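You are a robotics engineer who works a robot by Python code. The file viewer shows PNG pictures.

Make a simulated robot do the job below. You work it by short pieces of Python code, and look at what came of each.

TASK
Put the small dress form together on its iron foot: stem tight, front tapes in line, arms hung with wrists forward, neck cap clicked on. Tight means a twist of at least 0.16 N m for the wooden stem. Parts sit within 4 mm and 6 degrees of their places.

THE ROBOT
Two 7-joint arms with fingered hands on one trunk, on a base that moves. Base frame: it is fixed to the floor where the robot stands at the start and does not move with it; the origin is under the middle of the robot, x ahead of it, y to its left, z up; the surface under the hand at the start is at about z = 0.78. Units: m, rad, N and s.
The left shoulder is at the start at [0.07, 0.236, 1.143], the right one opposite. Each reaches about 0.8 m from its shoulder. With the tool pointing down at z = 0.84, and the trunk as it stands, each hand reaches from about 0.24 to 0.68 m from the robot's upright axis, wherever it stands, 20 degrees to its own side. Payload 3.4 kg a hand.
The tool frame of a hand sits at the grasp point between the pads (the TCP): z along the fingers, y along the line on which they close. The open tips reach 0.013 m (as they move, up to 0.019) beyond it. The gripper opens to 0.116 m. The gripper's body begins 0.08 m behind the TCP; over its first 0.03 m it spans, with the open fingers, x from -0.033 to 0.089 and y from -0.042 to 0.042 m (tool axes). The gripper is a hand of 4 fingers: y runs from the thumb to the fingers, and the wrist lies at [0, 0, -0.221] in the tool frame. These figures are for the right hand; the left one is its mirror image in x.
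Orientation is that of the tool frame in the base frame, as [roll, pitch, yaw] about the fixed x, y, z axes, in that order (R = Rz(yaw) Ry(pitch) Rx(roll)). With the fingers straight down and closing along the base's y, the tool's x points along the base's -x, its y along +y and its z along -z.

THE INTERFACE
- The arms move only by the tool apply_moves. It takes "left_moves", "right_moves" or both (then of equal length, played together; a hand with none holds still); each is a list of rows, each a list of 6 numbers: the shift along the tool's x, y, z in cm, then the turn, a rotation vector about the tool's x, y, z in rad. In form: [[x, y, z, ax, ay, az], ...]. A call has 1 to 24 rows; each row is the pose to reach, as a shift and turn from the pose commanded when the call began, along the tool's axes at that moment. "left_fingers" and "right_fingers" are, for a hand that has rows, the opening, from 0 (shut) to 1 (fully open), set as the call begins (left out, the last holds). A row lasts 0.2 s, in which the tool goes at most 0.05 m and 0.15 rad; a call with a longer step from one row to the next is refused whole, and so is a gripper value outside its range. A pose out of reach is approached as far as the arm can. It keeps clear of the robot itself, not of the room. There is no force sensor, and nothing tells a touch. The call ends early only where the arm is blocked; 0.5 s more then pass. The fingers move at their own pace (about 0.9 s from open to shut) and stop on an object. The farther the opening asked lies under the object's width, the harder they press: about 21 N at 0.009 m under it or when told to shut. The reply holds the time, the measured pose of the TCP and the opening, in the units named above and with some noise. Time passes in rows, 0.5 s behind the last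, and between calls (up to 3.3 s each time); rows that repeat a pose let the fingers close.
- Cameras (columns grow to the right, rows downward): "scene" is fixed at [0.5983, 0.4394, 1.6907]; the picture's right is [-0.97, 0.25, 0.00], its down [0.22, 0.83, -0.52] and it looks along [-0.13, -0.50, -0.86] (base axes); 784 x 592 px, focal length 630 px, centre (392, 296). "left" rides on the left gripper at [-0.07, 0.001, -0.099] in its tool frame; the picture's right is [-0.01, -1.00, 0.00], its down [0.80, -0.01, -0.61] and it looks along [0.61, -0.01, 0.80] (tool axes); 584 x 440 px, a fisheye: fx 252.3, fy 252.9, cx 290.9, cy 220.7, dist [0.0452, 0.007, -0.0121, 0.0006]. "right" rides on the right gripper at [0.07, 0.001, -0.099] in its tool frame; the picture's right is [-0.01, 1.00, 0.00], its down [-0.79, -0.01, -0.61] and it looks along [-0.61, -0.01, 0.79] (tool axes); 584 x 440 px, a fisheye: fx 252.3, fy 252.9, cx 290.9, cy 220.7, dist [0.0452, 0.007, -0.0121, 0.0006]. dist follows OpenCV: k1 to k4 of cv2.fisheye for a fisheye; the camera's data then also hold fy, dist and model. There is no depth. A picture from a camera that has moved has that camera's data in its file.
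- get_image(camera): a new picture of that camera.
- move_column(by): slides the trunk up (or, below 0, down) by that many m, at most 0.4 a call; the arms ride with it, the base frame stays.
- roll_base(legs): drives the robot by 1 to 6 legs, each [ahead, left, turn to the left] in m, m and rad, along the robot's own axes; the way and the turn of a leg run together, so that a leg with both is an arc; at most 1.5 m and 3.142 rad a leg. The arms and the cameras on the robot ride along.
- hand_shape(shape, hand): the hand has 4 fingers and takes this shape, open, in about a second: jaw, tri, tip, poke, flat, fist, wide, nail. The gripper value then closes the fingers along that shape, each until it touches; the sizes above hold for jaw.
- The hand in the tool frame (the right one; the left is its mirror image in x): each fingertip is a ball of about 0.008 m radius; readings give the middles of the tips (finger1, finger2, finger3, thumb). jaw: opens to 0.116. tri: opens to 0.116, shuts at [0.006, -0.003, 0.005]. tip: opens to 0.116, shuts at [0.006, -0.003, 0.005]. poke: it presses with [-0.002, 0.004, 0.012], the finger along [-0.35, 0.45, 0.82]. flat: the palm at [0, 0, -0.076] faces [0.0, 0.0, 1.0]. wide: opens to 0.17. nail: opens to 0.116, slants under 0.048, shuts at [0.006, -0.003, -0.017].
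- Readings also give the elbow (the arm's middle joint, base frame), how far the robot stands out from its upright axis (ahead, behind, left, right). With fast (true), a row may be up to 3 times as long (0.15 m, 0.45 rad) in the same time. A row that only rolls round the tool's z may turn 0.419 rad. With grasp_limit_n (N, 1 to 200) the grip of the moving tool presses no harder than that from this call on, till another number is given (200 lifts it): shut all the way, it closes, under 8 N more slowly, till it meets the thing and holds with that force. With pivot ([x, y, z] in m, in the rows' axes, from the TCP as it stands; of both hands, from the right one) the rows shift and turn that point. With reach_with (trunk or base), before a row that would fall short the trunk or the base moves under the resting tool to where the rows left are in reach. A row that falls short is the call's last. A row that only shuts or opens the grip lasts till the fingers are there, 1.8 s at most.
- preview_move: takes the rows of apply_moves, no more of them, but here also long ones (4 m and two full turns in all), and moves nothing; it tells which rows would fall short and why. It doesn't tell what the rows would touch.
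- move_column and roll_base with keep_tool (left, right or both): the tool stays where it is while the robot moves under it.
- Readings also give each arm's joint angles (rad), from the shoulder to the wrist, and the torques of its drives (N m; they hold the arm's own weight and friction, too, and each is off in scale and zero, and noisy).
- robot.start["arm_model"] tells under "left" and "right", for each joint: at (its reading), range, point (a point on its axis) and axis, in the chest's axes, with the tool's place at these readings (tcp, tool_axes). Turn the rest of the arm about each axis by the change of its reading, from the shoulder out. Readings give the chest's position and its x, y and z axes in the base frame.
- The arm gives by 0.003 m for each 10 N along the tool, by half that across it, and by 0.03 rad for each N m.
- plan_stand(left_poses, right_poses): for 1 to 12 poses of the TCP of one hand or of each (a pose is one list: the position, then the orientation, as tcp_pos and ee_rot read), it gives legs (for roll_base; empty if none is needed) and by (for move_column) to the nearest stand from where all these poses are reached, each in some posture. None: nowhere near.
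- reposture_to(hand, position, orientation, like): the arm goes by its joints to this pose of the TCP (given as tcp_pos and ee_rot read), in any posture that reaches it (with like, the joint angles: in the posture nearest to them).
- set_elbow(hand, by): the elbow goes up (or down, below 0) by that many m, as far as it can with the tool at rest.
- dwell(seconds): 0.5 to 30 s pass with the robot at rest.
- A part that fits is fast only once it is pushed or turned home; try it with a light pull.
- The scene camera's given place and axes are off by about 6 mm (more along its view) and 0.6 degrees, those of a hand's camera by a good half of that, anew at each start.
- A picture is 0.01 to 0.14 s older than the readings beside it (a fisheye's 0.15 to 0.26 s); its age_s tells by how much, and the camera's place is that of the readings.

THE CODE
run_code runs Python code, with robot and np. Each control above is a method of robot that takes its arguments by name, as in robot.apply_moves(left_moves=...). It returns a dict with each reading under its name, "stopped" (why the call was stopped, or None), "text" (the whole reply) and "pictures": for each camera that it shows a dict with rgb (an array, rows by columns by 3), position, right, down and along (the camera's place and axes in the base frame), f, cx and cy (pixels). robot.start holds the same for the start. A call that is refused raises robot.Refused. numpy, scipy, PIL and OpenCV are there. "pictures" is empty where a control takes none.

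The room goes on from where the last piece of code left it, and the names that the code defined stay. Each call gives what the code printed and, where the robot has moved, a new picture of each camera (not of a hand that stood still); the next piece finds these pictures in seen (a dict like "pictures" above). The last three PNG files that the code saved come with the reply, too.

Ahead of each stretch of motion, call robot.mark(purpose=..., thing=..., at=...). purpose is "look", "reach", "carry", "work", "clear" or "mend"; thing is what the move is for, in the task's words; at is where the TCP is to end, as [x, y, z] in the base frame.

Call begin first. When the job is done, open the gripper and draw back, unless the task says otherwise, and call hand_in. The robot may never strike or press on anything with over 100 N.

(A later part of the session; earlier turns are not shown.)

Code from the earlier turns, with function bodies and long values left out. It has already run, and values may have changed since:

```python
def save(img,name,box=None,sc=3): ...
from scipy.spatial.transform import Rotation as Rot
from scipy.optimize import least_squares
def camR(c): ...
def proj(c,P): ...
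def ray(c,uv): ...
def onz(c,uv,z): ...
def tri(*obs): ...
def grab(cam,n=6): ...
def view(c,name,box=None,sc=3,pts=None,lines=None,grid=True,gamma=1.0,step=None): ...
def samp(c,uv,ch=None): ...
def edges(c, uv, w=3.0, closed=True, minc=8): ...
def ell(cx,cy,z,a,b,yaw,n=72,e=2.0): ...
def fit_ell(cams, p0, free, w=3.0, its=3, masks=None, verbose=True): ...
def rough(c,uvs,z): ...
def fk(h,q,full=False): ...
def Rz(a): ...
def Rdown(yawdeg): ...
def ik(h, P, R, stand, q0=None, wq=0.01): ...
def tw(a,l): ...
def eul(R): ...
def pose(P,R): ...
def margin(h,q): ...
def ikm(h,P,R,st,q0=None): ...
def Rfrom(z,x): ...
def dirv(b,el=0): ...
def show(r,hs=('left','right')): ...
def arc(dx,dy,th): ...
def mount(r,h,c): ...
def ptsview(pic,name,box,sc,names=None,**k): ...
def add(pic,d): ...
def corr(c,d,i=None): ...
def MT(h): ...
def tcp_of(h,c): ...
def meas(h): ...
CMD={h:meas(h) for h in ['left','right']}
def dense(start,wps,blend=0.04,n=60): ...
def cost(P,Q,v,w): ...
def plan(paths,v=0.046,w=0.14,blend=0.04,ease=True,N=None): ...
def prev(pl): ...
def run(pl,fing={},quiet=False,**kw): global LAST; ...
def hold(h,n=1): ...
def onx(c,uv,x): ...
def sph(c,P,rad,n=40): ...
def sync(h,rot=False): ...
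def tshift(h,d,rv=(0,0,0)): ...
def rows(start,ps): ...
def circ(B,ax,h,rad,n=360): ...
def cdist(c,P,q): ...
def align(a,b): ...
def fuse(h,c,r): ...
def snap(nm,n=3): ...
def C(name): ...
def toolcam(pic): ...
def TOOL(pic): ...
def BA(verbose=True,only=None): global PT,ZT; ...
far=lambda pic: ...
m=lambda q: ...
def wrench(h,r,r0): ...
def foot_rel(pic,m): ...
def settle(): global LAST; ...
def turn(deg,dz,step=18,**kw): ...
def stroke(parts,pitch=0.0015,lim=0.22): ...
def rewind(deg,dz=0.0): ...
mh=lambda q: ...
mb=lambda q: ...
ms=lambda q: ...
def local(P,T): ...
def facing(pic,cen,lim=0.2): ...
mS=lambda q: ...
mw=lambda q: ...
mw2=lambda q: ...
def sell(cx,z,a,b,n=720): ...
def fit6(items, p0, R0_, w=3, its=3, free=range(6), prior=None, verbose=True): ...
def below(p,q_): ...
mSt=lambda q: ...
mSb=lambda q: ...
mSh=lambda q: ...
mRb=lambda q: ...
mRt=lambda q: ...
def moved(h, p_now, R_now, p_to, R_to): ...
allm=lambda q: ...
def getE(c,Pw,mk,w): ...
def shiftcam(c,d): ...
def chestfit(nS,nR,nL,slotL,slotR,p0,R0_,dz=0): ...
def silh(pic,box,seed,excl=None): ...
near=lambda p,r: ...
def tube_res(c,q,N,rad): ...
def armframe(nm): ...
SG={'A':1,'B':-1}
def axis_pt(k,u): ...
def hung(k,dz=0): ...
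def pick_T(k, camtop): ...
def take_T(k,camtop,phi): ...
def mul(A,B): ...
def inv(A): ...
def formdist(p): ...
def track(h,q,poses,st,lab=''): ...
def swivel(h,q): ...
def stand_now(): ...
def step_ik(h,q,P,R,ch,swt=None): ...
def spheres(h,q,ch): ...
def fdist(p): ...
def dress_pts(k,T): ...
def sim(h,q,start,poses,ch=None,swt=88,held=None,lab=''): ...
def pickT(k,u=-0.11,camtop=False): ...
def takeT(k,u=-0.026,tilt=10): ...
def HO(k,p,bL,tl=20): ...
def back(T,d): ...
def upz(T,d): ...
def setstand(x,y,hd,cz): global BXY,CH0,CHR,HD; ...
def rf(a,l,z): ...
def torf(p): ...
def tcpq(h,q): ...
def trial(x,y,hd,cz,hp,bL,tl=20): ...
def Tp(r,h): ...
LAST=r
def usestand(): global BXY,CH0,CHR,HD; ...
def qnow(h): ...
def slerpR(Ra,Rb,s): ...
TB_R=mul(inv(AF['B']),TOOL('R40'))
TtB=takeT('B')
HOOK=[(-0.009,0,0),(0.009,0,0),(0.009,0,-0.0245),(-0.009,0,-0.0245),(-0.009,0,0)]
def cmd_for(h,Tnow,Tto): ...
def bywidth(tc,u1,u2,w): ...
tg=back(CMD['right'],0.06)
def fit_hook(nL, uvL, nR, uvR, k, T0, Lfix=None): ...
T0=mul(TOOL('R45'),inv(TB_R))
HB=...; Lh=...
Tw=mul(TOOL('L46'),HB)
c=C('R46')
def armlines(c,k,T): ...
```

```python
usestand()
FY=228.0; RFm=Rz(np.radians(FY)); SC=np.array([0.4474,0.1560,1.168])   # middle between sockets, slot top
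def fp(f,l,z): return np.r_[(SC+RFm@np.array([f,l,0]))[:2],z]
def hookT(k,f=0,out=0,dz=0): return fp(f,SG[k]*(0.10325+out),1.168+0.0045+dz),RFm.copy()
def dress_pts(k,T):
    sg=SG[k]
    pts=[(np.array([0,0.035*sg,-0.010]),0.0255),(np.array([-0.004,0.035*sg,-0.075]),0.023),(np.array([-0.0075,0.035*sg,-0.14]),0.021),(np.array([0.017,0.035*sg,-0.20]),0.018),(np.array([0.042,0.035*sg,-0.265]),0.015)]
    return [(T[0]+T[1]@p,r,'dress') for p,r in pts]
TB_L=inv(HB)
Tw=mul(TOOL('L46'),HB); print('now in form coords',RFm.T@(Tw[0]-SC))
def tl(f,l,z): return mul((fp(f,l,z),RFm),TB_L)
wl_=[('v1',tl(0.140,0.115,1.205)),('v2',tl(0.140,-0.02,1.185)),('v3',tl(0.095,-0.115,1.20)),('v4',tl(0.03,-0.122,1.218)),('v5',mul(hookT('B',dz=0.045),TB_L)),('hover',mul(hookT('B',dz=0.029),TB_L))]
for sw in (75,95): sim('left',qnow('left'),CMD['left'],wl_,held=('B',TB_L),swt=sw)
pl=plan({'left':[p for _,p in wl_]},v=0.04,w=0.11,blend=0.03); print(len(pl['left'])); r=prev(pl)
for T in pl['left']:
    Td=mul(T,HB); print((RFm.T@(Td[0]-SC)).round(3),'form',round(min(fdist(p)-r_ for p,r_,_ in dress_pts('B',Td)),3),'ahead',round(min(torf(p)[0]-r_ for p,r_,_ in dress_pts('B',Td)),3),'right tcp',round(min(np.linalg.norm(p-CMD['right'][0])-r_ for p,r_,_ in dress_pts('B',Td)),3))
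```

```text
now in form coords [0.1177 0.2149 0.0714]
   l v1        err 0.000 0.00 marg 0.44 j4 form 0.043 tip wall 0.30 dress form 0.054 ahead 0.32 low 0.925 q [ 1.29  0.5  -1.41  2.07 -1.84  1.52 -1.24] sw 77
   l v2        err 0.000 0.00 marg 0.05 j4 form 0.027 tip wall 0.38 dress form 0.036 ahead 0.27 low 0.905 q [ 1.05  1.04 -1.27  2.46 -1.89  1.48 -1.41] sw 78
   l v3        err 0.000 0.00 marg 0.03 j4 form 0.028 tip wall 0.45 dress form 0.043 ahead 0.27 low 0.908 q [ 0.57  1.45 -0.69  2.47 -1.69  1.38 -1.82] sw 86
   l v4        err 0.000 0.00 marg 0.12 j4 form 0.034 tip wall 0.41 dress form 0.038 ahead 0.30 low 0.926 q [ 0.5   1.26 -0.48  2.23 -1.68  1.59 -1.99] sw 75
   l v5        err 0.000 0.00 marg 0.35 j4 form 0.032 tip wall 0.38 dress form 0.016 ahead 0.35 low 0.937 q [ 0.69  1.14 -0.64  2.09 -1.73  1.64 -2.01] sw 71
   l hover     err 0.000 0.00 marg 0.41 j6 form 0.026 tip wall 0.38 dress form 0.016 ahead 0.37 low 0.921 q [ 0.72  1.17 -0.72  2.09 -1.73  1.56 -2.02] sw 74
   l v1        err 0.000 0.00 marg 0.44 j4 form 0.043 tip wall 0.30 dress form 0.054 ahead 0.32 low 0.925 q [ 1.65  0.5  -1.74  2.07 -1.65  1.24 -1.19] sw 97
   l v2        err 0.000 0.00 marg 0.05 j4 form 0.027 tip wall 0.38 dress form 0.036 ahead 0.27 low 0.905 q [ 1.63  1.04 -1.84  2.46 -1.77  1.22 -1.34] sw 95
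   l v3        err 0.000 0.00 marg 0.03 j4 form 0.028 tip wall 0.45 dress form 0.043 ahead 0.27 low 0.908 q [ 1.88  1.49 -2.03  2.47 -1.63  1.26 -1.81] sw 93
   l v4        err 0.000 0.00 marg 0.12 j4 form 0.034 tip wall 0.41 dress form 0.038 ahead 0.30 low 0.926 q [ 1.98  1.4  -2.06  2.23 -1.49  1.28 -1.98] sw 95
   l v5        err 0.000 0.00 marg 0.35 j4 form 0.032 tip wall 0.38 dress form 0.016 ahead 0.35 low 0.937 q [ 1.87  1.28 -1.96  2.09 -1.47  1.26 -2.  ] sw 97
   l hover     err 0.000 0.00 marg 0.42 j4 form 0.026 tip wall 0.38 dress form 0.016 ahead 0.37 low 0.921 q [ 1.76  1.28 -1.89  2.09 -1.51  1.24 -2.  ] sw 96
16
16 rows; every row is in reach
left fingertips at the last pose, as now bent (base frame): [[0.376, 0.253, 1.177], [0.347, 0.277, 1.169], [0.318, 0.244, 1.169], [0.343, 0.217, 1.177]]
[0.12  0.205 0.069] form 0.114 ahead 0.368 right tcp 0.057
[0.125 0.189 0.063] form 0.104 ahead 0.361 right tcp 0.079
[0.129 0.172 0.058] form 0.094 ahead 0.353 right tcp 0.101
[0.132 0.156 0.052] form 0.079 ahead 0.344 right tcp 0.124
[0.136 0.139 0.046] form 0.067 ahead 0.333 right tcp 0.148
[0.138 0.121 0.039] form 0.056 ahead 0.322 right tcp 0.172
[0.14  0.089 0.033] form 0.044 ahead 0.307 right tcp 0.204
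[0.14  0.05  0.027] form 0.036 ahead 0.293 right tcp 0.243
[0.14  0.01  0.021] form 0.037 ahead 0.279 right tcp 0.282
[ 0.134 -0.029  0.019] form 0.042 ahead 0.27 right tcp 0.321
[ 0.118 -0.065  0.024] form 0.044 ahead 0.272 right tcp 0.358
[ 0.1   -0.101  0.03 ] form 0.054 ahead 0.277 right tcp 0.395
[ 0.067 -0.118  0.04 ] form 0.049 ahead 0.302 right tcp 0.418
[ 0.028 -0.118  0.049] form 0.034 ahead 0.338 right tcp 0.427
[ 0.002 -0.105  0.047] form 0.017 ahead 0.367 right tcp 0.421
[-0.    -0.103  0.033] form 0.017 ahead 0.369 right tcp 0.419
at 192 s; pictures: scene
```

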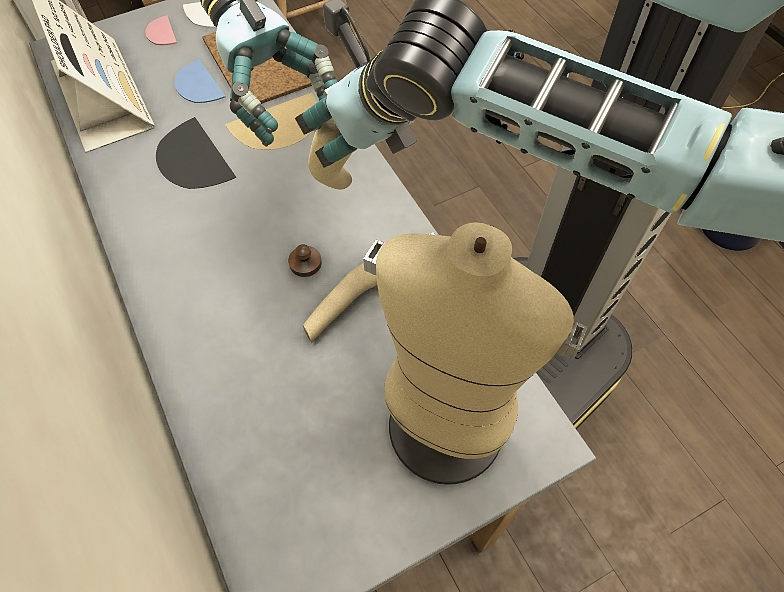

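```python
wl_=[('v1',tl(0.142,0.115,1.205)),('v2',tl(0.143,-0.02,1.185)),('v3',tl(0.097,-0.115,1.20)),('v4',tl(0.03,-0.124,1.216)),('hover',mul(hookT('B',out=0.005,dz=0.037),TB_L))]
pl=plan({'left':[p for _,p in wl_]},v=0.036,w=0.10,blend=0.03); print(len(pl['left'])); r=prev(pl)
assert 'every row is in reach' in r['text']
robot.mark(purpose='carry',thing="the form's right arm",at=mul(hookT('B'),TB_L)[0].tolist())
run(pl); settle(); snap('L47',4); snap('S47',4); snap('R47',2)
def socklines(c,k,S0=None):
    sg=SG[k]; z=1.168
    out=[fp(f,sg*l,z) for f,l in [(-0.0135,0.099),(-0.0135,0.111),(0.0135,0.111),(0.0135,0.099)]]
    sl=[fp(f,sg*l,z) for f,l in [(-0.01,0.102),(-0.01,0.108),(0.01,0.108),(0.01,0.102),(-0.01,0.102)]]
    d=np.zeros(3) if S0 is None else S0
    return [proj(c,np.array(out)+d),proj(c,np.array(sl)+d)]
def hooklines(c,T): return [proj(c,[T[0]+T[1]@np.array(p)*[1,1,0.97] for p in HOOK])]
Tw=mul(TOOL('L47'),HB); print('hook in form coords',RFm.T@(Tw[0]-SC), Rot.from_matrix(RFm.T@Tw[1]).as_rotvec())
view(C('L47'),'a.png',box=(235,90,365,200),sc=8,step=5,lines=socklines(C('L47'),'B')+hooklines(C('L47'),Tw))
view(C('S47'),'b.png',box=(540,280,660,380),sc=9,step=5,lines=socklines(C('S47'),'B')+hooklines(C('S47'),Tw))
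```

```text
18
18 rows; every row is in reach
left fingertips at the last pose, as now bent (base frame): [[0.373, 0.257, 1.185], [0.344, 0.28, 1.177], [0.314, 0.248, 1.177], [0.34, 0.22, 1.186]]
t 195.8 stopped None base [0.0824, -0.1692, 0.472] chest [0.0889, -0.1662, 1.4223]
left p [0.3404 0.2533 1.1855] rot [3.139 0.198 2.406] w 0.0342 
   q [ 1.646  1.314 -1.716  2.11  -1.515  1.316 -1.997] 
   tau [ 7.14  0.24  4.86 -0.06 -0.02 -0.19  0.03] elbow [0.007, 0.3478, 1.4249]
    left meas [0.3398 0.2519 1.1847] err mm [-1.56 -0.06  0.65] rot err [-0.0033  0.0023  0.0018]
hook in form coords [ 0.     -0.1094  0.0424] [ 0.0008 -0.0032  0.0015]
at 196 s; pictures: scene, left, a.png, b.png
```

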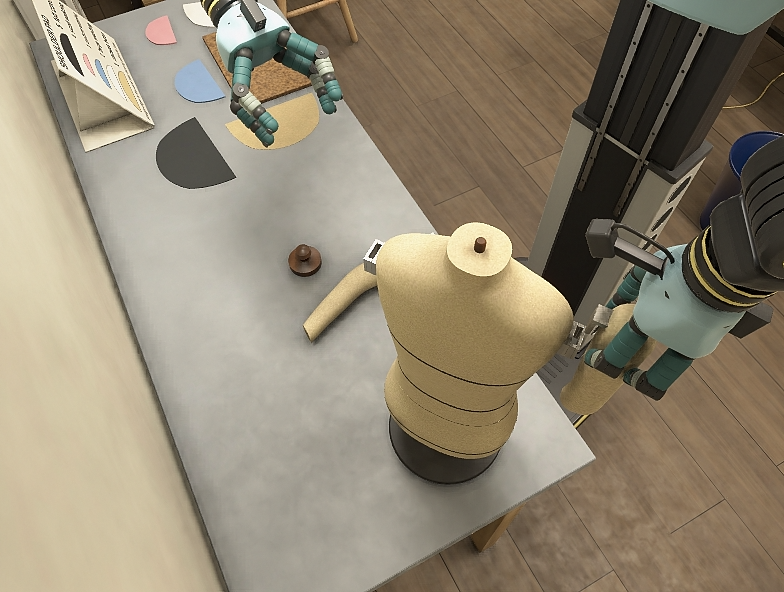

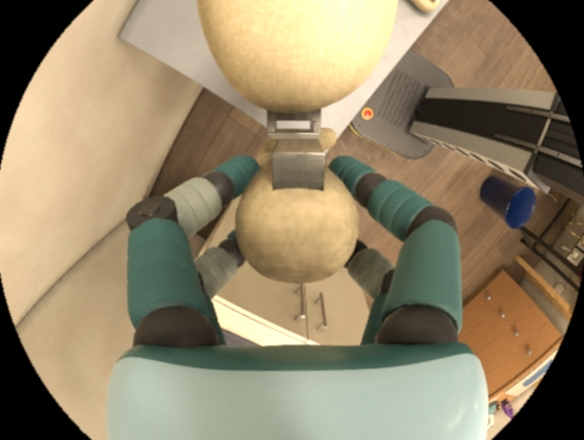

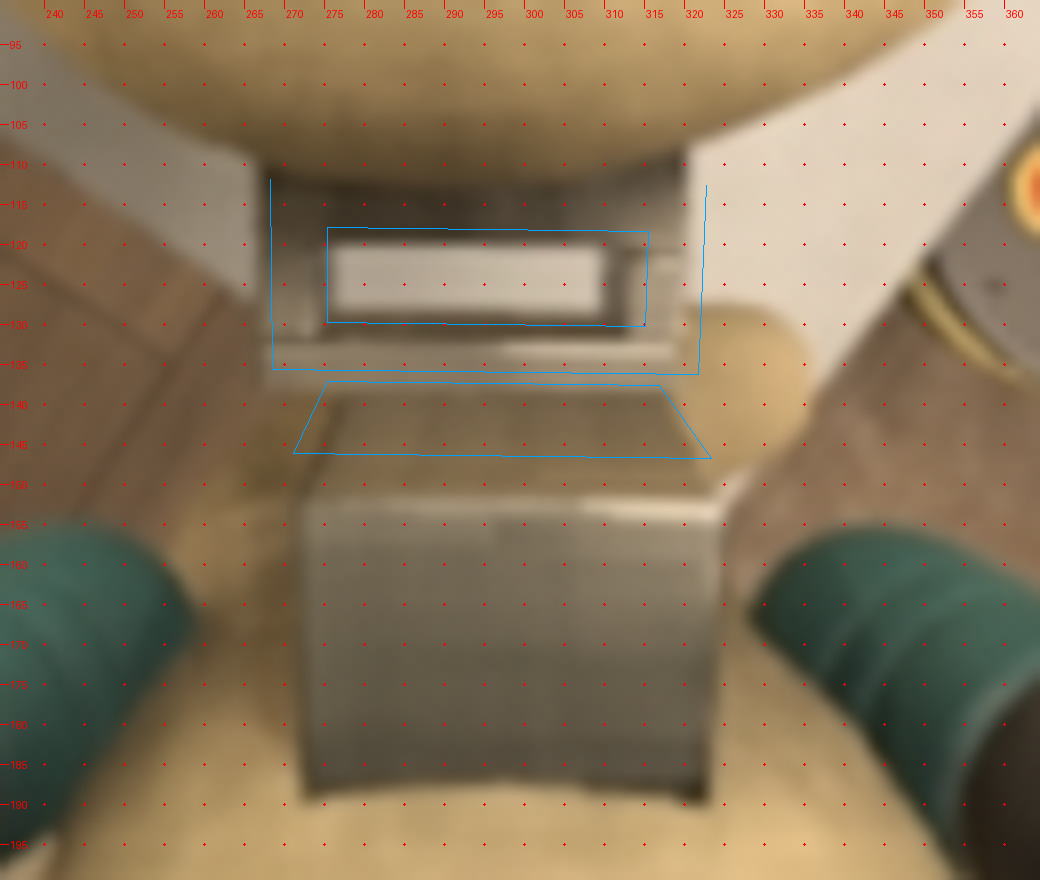

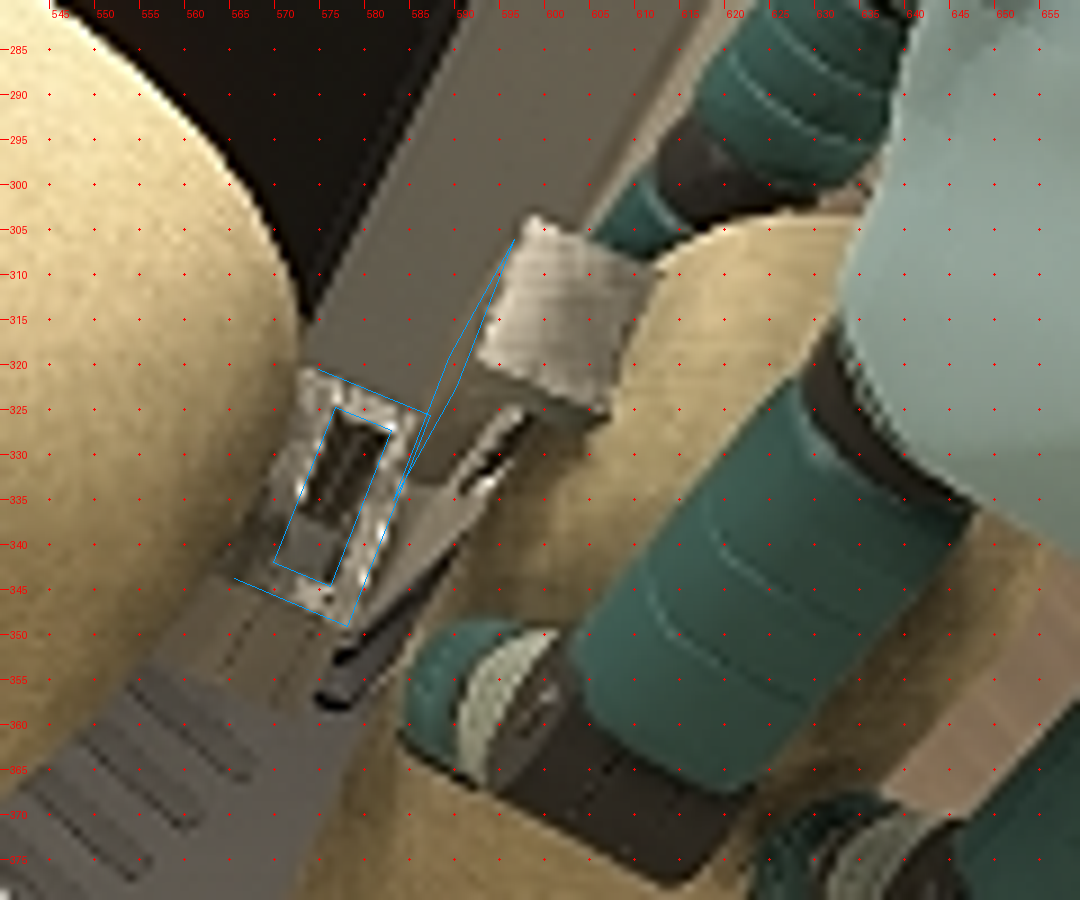

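```python
def zoom(nm,file,box,sc,lo=2,hi=98,lines=None,step=5):
    c=dict(C(nm)); a=np.asarray(c['rgb'],float); sub=a[box[1]:box[3],box[0]:box[2]]
    l,h=np.percentile(sub,[lo,hi]); c['rgb']=np.clip((a-l)/(h-l)*255,0,255)
    view(c,file,box=box,sc=sc,step=step,lines=lines)
snap('L47',8); snap('S47',8)
zoom('L47','a.png',(255,105,345,200),11,1,85)
zoom('S47','b.png',(555,295,625,365),14,2,97)
```

```text
at 196 s; pictures: a.png, b.png
```

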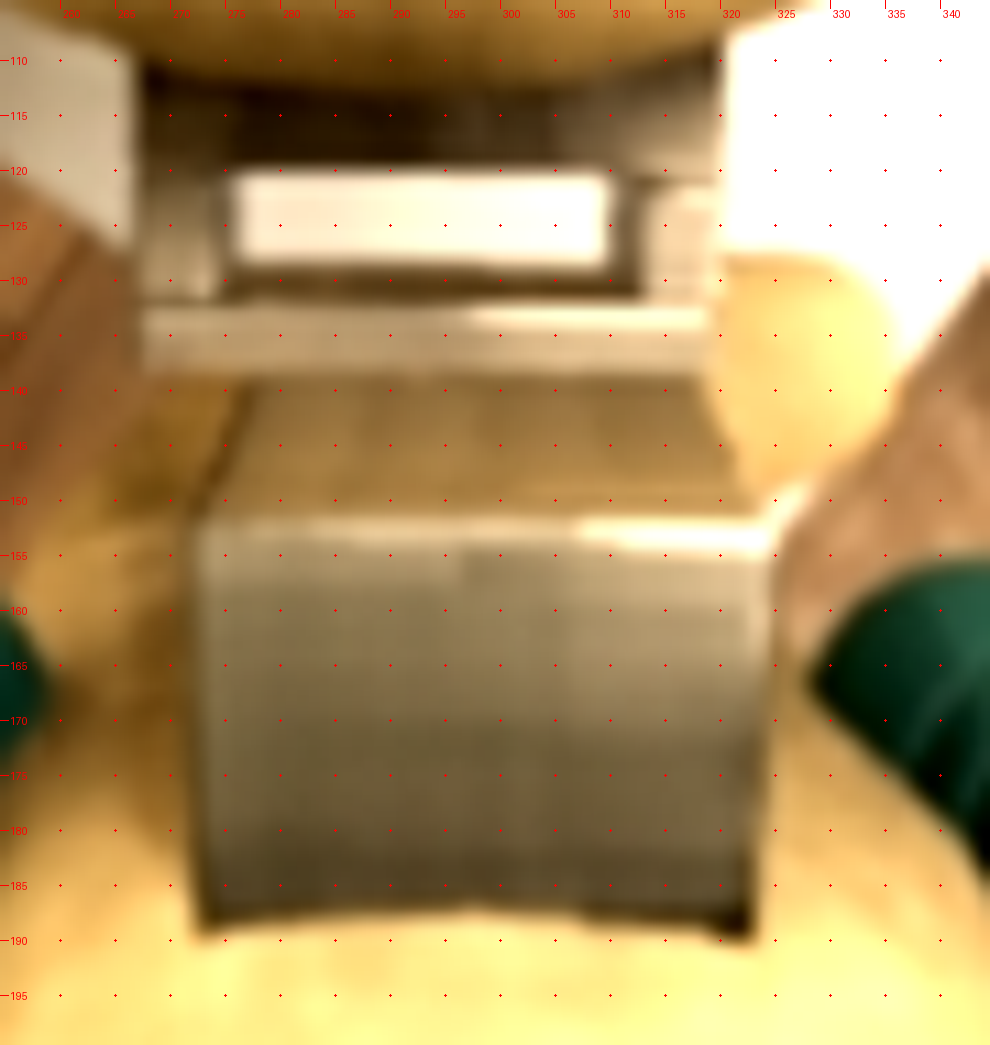

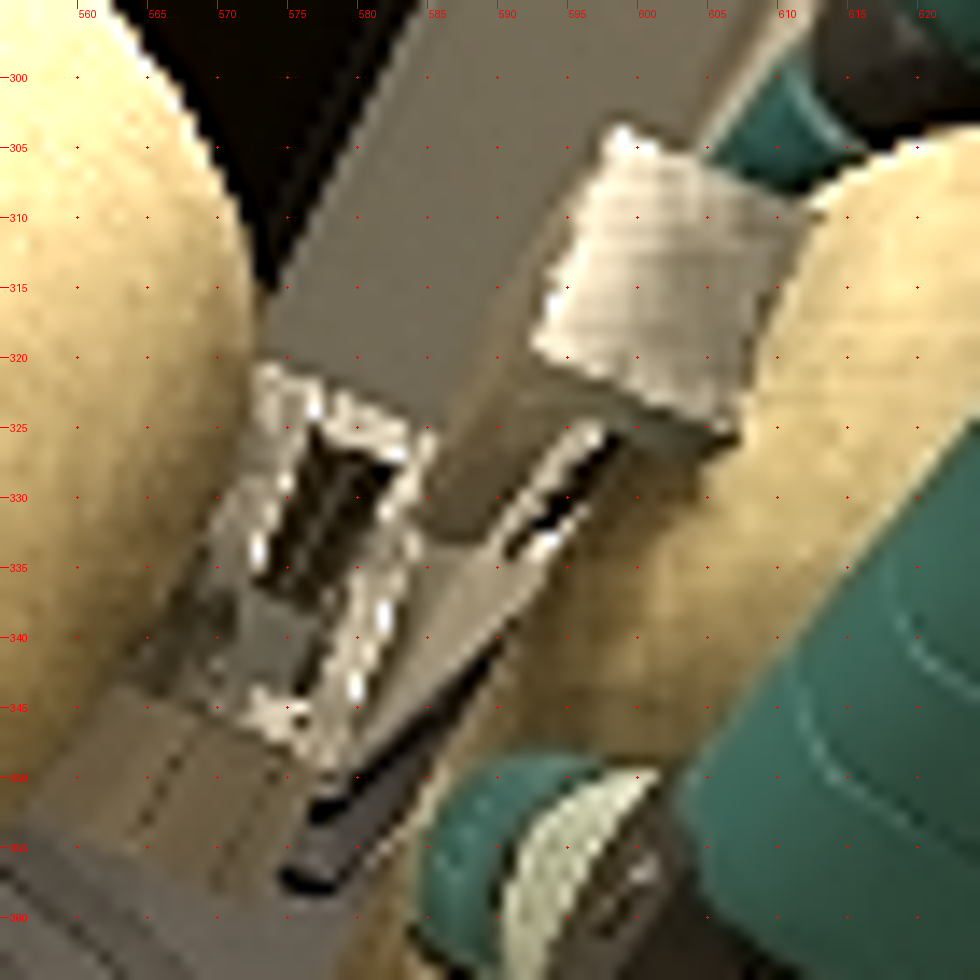

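```python
# arm model points from L46
cL=C('L46'); Tw46=mul(TOOL('L46'),HB)
def onplane_u(c,uv,T,u):
    o,d=ray(c,uv); o=T[1].T@(o-T[0]); d=T[1].T@d; return o+d*(u-o[2])/d[2]
J1=onplane_u(cL,(271.7,184.7),Tw46,0); J2=onplane_u(cL,(321.7,185.3),Tw46,0); WRB=onplane_u(cL,(322.7,146),Tw46,-0.255)
print(J1,J2,WRB)
def relfit(k,nL,hookL,sockL,nS,hookS,sockS,H0,verbose=True):
    # hookX: list of (point in hook frame, uv, sigma); sockX: list of ((f,l), uv, sigma)
    cL=C(nL); cS=C(nS); TL=TOOL(nL); T0=mul(TL,H0); sg=SG[k]
    def get(x):
        Th=(T0[0]+x[:3],Rot.from_rotvec(x[3:6]).as_matrix()@T0[1])
        Ts=(fp(0,sg*0.105,1.168)+x[6:9],Rz(x[9])@RFm)
        return Th,Ts
    def f(x):
        Th,Ts=get(x); res=[]
        for c,hk,sk,d in ((cL,hookL,sockL,x[10:13]),(cS,hookS,sockS,np.zeros(3))):
            for p,uv,s in hk: res.append((proj(c,Th[0]+Th[1]@np.array(p)-d)[0]-uv)/s)
            for p,uv,s in sk: res.append((proj(c,Ts[0]+Ts[1]@np.array([p[0],p[1],0])-d)[0]-uv)/s)
        res+=[x[10:13]/0.002,x[3:6]/0.08,x[6:9]/0.002,[x[9]/0.02]]
        return np.concatenate(res)
    s=least_squares(f,np.zeros(13),x_scale=0.01); Th,Ts=get(s.x)
    rel=mul(inv(Ts),Th); tip=rel[0]+rel[1]@np.array([0,sg*0.00175,-0.024])
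    if verbose:
        print('x',s.x.round(4)); print('res',f(s.x).round(1))
    print('tongue tip centre rel slot centre (front,left,up) mm',(tip*1000).round(2),' tilt deg',np.degrees(Rot.from_matrix(rel[1]).as_rotvec()).round(2))
    Hn=mul(inv(TL),(Th[0]-s.x[10:13],Th[1]))
    return rel,Hn,(Ts[0]-s.x[10:13],Ts[1])
sfr=np.sign(J2[0])  # front sign at picture right
print(sfr)
hookL=[((-sfr*0.009,0,0),(272.3,151.5),0.5),((sfr*0.009,0,0),(324.7,151.7),0.5),(J1,(272.3,189.7),0.5),(J2,(323,190.2),0.5),(WRB,(324.2,139),0.7),((-sfr*0.009,0,-0.024),(276.8,138.6),1),((sfr*0.009,0,-0.024),(318.3,138.5),1)]
sockL=[((-sfr*0.010,0.003),(274.3,120.2),0.6),((sfr*0.010,0.003),(313.3,120.6),0.6),((-sfr*0.010,-0.003),(274.3,132.1),0.5),((sfr*0.010,-0.003),(313,132.1),0.5),((-sfr*0.0135,-0.006),(267.3,138.3),0.5),((sfr*0.0135,-0.006),(319.3,138.5),0.7)]
hookS=[((0.009,0,0),(598.3,303.2),0.5),((-0.009,0,0),(592.3,319.5),0.5),((-0.009,0,-0.024),(584.3,332.7),0.7),((-0.009,-0.0035,-0.024),(588,333.8),0.7)]
sockS=[((0.0135,-0.006),(586.8,325.5),0.5),((-0.0135,-0.006),(578.3,349.3),0.5),((0.01,0.003),(576.5,325),0.7),((0.01,-0.003),(582.8,327.2),0.7),((-0.01,-0.003),(576.3,344.7),0.7),((-0.01,0.003),(570.3,342.2),0.7)]
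rel,HB2,TsB=relfit('B','L47',hookL,sockL,'S47',hookS,sockS,HB)
print(HB2)
```

```text
[-0.0091 -0.014   0.    ] [ 0.0091 -0.0141  0.    ] [ 0.0402 -0.0412 -0.255 ]
1.0
x [-0.0012 -0.0008  0.0031 -0.0314 -0.029   0.0053 -0.0002 -0.0001 -0.0006  0.0096  0.0002 -0.0016  0.0014]
res [-0.8 -0.1  0.2  0.4  0.9 -0.1 -0.  -0.2 -0.   0.1 -0.5  0.3 -0.1  0.7 -0.7  0.4  0.2 -0.1 -0.5  0.   0.3  0.2  0.2 -0.6  0.7 -0.6  0.3  0.1 -0.3  0.5 -0.7 -1.  -0.6 -0.3  0.9  0.4 -0.  -0.1  0.4
 -0.1  0.3  0.3  0.   0.2 -0.4  0.1  0.1 -0.8  0.7 -0.4 -0.4  0.1 -0.1 -0.  -0.3  0.5]
tongue tip centre rel slot centre (front,left,up) mm [ 1.36 -5.33 21.98]  tilt deg [ 2.48 -0.43 -0.16]
(array([-0.0379, -0.0004, -0.0201]), array([[-0.0101, -0.9881, -0.1537],
       [-0.9999,  0.0087,  0.0098],
       [-0.0084,  0.1538, -0.9881]]))
at 196 s; pictures: none, as the robot has not moved
```

```python
def hook_goal(k,Ts,h,f=0,l=0):   # tongue tip centre at (f,l,h) in slot frame, upright
    return Ts[0]+Ts[1]@np.array([f,l-SG[k]*0.00175,h+0.024]),Ts[1]
TL=TOOL('L47'); Tto=mul(hook_goal('B',TsB,0.004),inv(HB2))
tg=cmd_for('left',TL,Tto); mid=cmd_for('left',TL,mul(hook_goal('B',TsB,0.014),inv(HB2)))
print(tg[0]-CMD['left'][0])
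run({'left':[mid,tg]}); settle(); snap('L48',8); snap('S48',8)
zoom('L48','a.png',(255,110,345,205),11,1,85)
zoom('S48','b.png',(555,300,625,370),14,2,97)
```

```text
[ 0.0048 -0.0025 -0.0166]
t 198.3 stopped None base [0.0824, -0.1692, 0.472] chest [0.0892, -0.1662, 1.4223]
left p [0.3469 0.2487 1.1676] rot [3.13  0.151 2.405] w 0.0342 
   q [ 1.618  1.253 -1.737  2.089 -1.574  1.312 -1.95 ] 
   tau [ 8.89  0.75  5.05 -0.2  -0.01 -0.15  0.04] elbow [0.0279, 0.3467, 1.4233]
    left meas [0.3452 0.2492 1.1668] err mm [-0.92 -0.2  -0.7 ] rot err [ 0.0013  0.002  -0.0007]
at 199 s; pictures: scene, left, a.png, b.png
```

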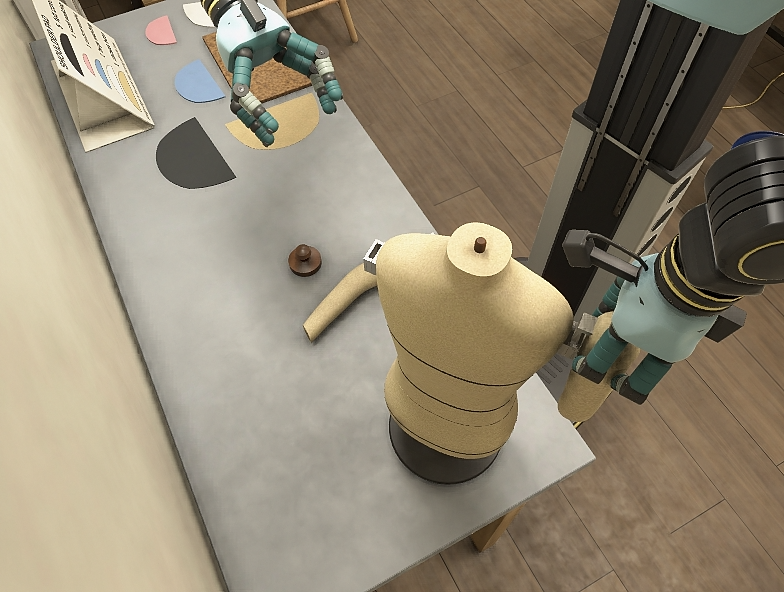

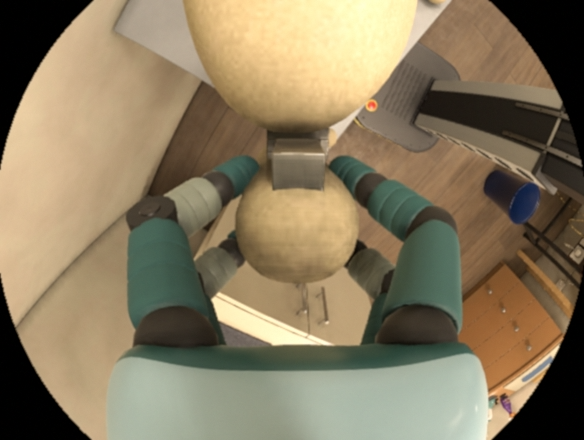

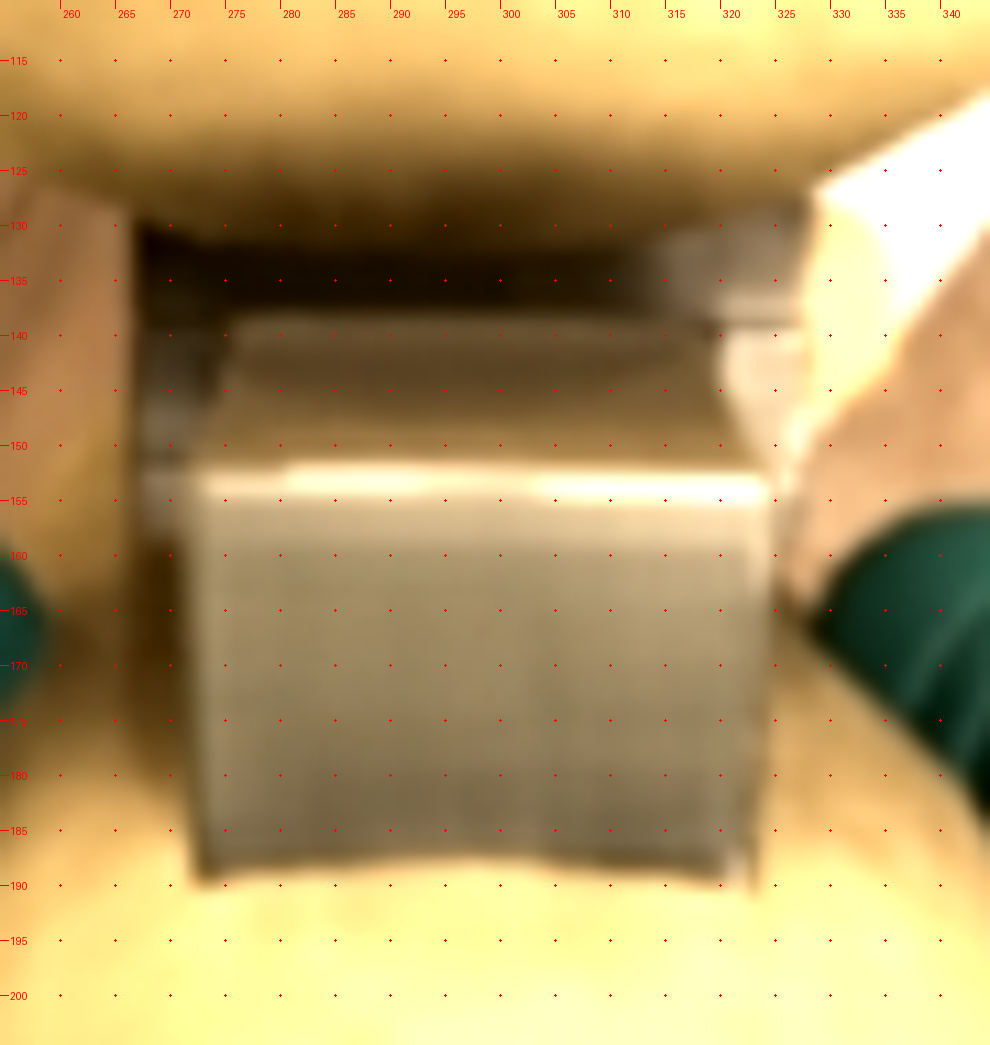

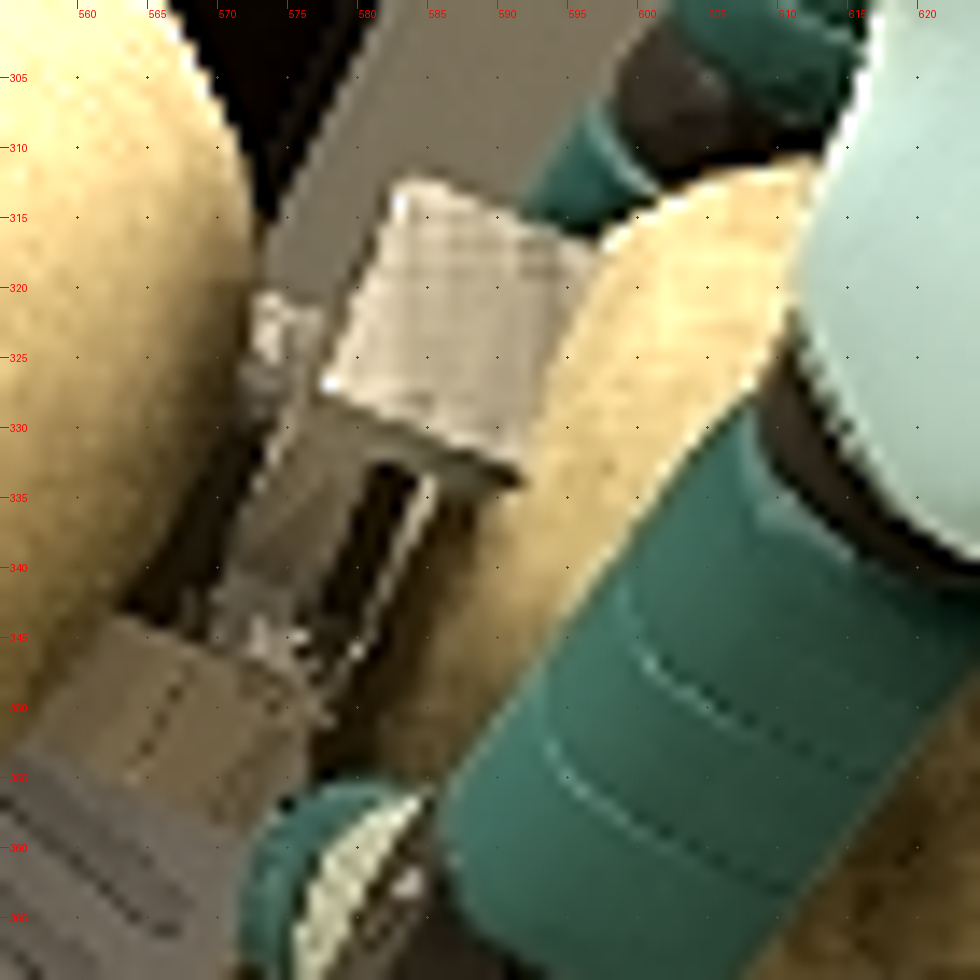

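```python
hookL=[((-0.009,0,0),(272.3,151.8),0.5),((0.009,0,0),(324.7,152.3),0.5),(J1,(272.3,190),0.5),(J2,(323.2,190.5),0.5),((-0.009,0,-0.024),(276.0,138.3),0.6),((0.009,0,-0.024),(318,138.5),0.6)]
sockL=[((0.0135,0.003),(327.6,138.8),0.5),((-0.0135,-0.003),(266.8,151.5),0.5),((-0.0135,-0.006),(266.9,158.5),0.5),((0.010,0.003),(320,138.8),0.8)]
hookS=[((0.009,0,0),(583.2,311.5),0.5),((-0.009,0,0),(577.3,327.6),0.5),((-0.009,0,-0.024),(570.7,340.2),0.8),((-0.009,-0.0035,-0.024),(574.5,341.7),0.8)]
rel,HB3,TsB=relfit('B','L48',hookL,sockL,'S48',hookS,sockS,HB2)
print(HB3)
```

```text
x [ 0.0005 -0.0014  0.0013 -0.0038 -0.014  -0.0021 -0.0001 -0.0001 -0.0005  0.0119  0.0005 -0.0014  0.0009]
res [-0.9 -0.   0.5 -0.1  0.8 -0.  -0.4 -0.2 -0.1  0.2  0.1  0.4  0.4 -0.1 -0.3  0.6  0.  -0.5 -0.2 -0.3  0.6  0.4 -0.2  0.  -0.3 -0.4 -0.5 -0.3  0.6  0.2 -0.1 -0.2  0.2 -0.2  0.1  0.2 -0.1  0.1 -0.5
  0.   0.3 -0.7  0.4 -0.  -0.2 -0.  -0.  -0.  -0.2  0.6]
tongue tip centre rel slot centre (front,left,up) mm [-0.06  1.67  2.55]  tilt deg [ 0.57  0.5  -0.4 ]
(array([-0.038 , -0.0004, -0.0205]), array([[-0.0071, -0.99  , -0.1409],
       [-1.    ,  0.0067,  0.0032],
       [-0.0022,  0.1409, -0.99  ]]))
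at 199 s; pictures: none, as the robot has not moved
```

```python
def fshift(h,f=0,l=0,z=0): return CMD[h][0]+RFm@np.array([f,l,z]),CMD[h][1]
run({'left':[fshift('left',0,-0.0019,-0.0005)]}); settle(); snap('L49',8); snap('S49',8)
zoom('L49','a.png',(255,110,345,205),11,1,85)
zoom('S49','b.png',(555,300,625,370),14,2,97)
```

```text
t 199.6 stopped None base [0.0824, -0.1692, 0.472] chest [0.089, -0.1662, 1.4223]
left p [0.3457 0.2501 1.1688] rot [3.13  0.151 2.405] w 0.0342 
   q [ 1.618  1.26  -1.735  2.093 -1.574  1.312 -1.953] 
   tau [ 7.93  0.65  4.97 -0.1  -0.06 -0.2   0.02] elbow [0.0232, 0.3481, 1.4234]
    left meas [0.344  0.2514 1.1687] err mm [-0.65  0.69  1.76] rot err [ 0.0011  0.0013 -0.0002]
at 200 s; pictures: scene, a.png, b.png
```

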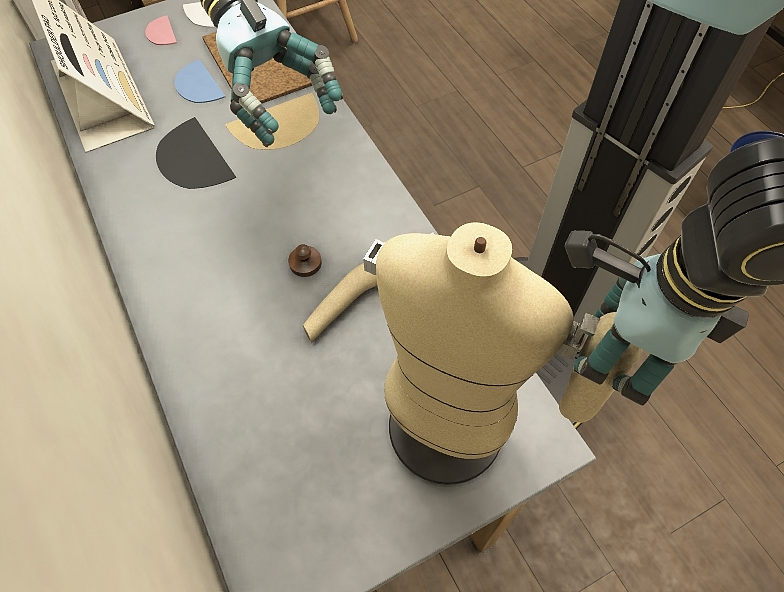

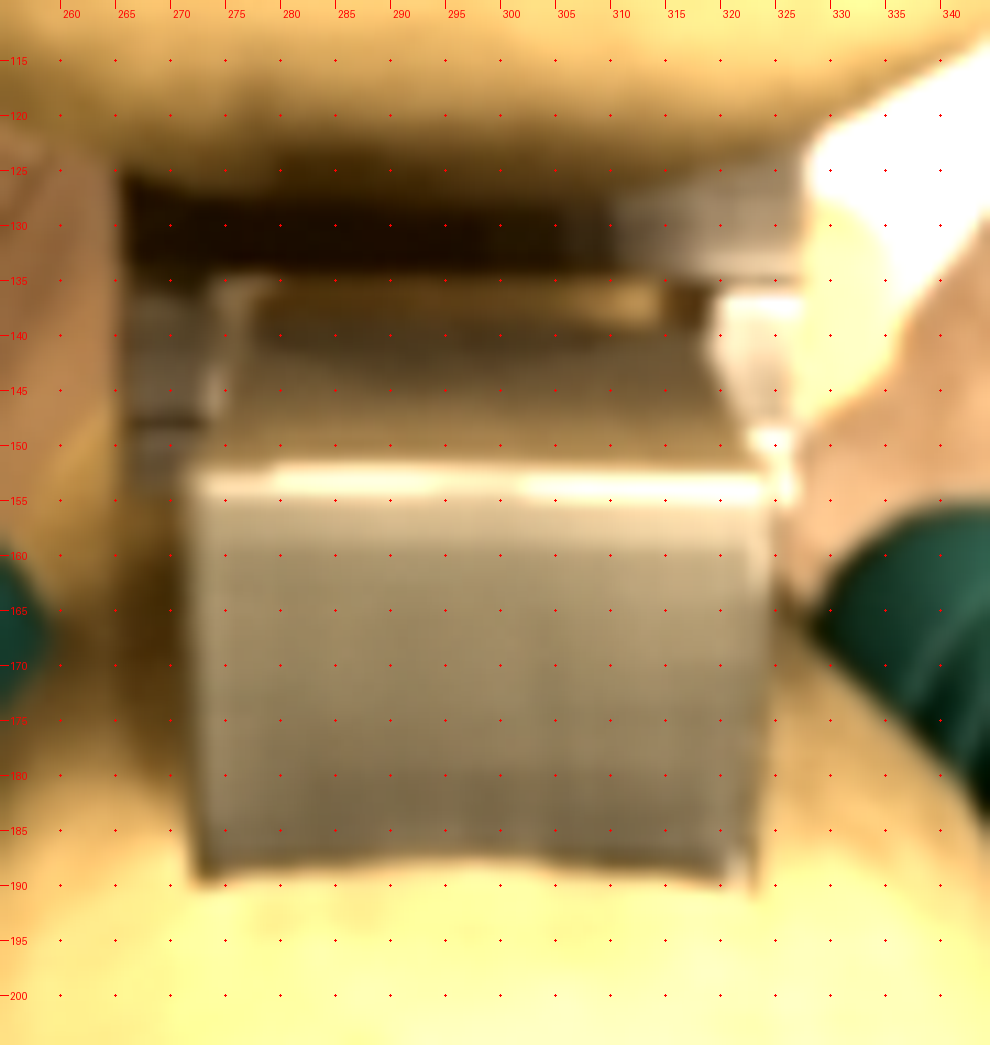

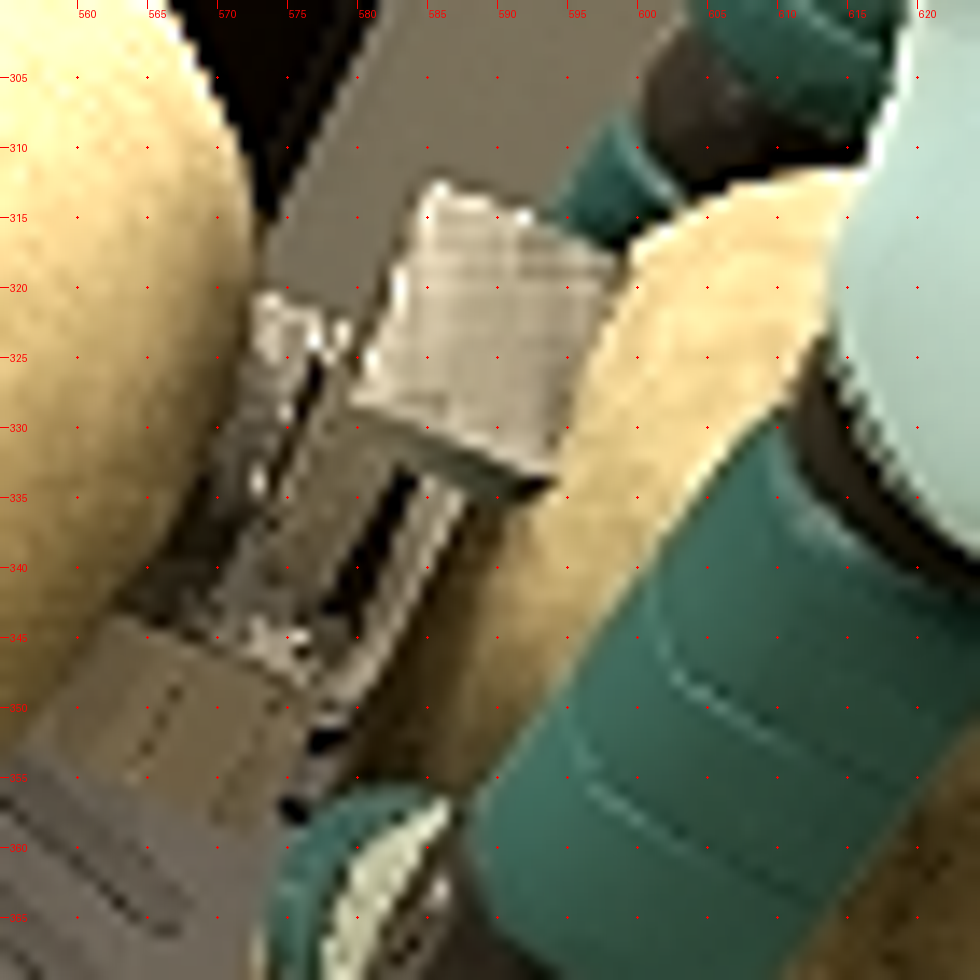

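```python
r0=LAST
run({'left':[fshift('left',0,0,-0.004),fshift('left',0,0,-0.008),fshift('left',0,0,-0.012)]}); settle(); snap('L50',6); snap('S50',6)
print(wrench('left',LAST,r0))
zoom('L50','a.png',(255,110,345,205),11,1,85)
zoom('S50','b.png',(555,300,625,370),14,2,97)
```

```text
t 201.4 stopped None base [0.0824, -0.1692, 0.472] chest [0.0892, -0.1661, 1.4223]
left p [0.3456 0.2488 1.1552] rot [3.13  0.151 2.405] w 0.0342 
   q [ 1.592  1.255 -1.749  2.089 -1.599  1.285 -1.95 ] 
   tau [ 8.12  1.31  5.05  0.23 -0.02 -0.1  -0.08] elbow [0.0251, 0.3492, 1.4201]
    left meas [0.3455 0.2494 1.156 ] err mm [ 0.89 -1.28  1.03] rot err [ 0.0002  0.0012 -0.001 ]
[ 1.2605 -0.1188 -1.7979 -0.0253  0.0827 -0.0102]
at 202 s; pictures: scene, left, a.png, b.png
```

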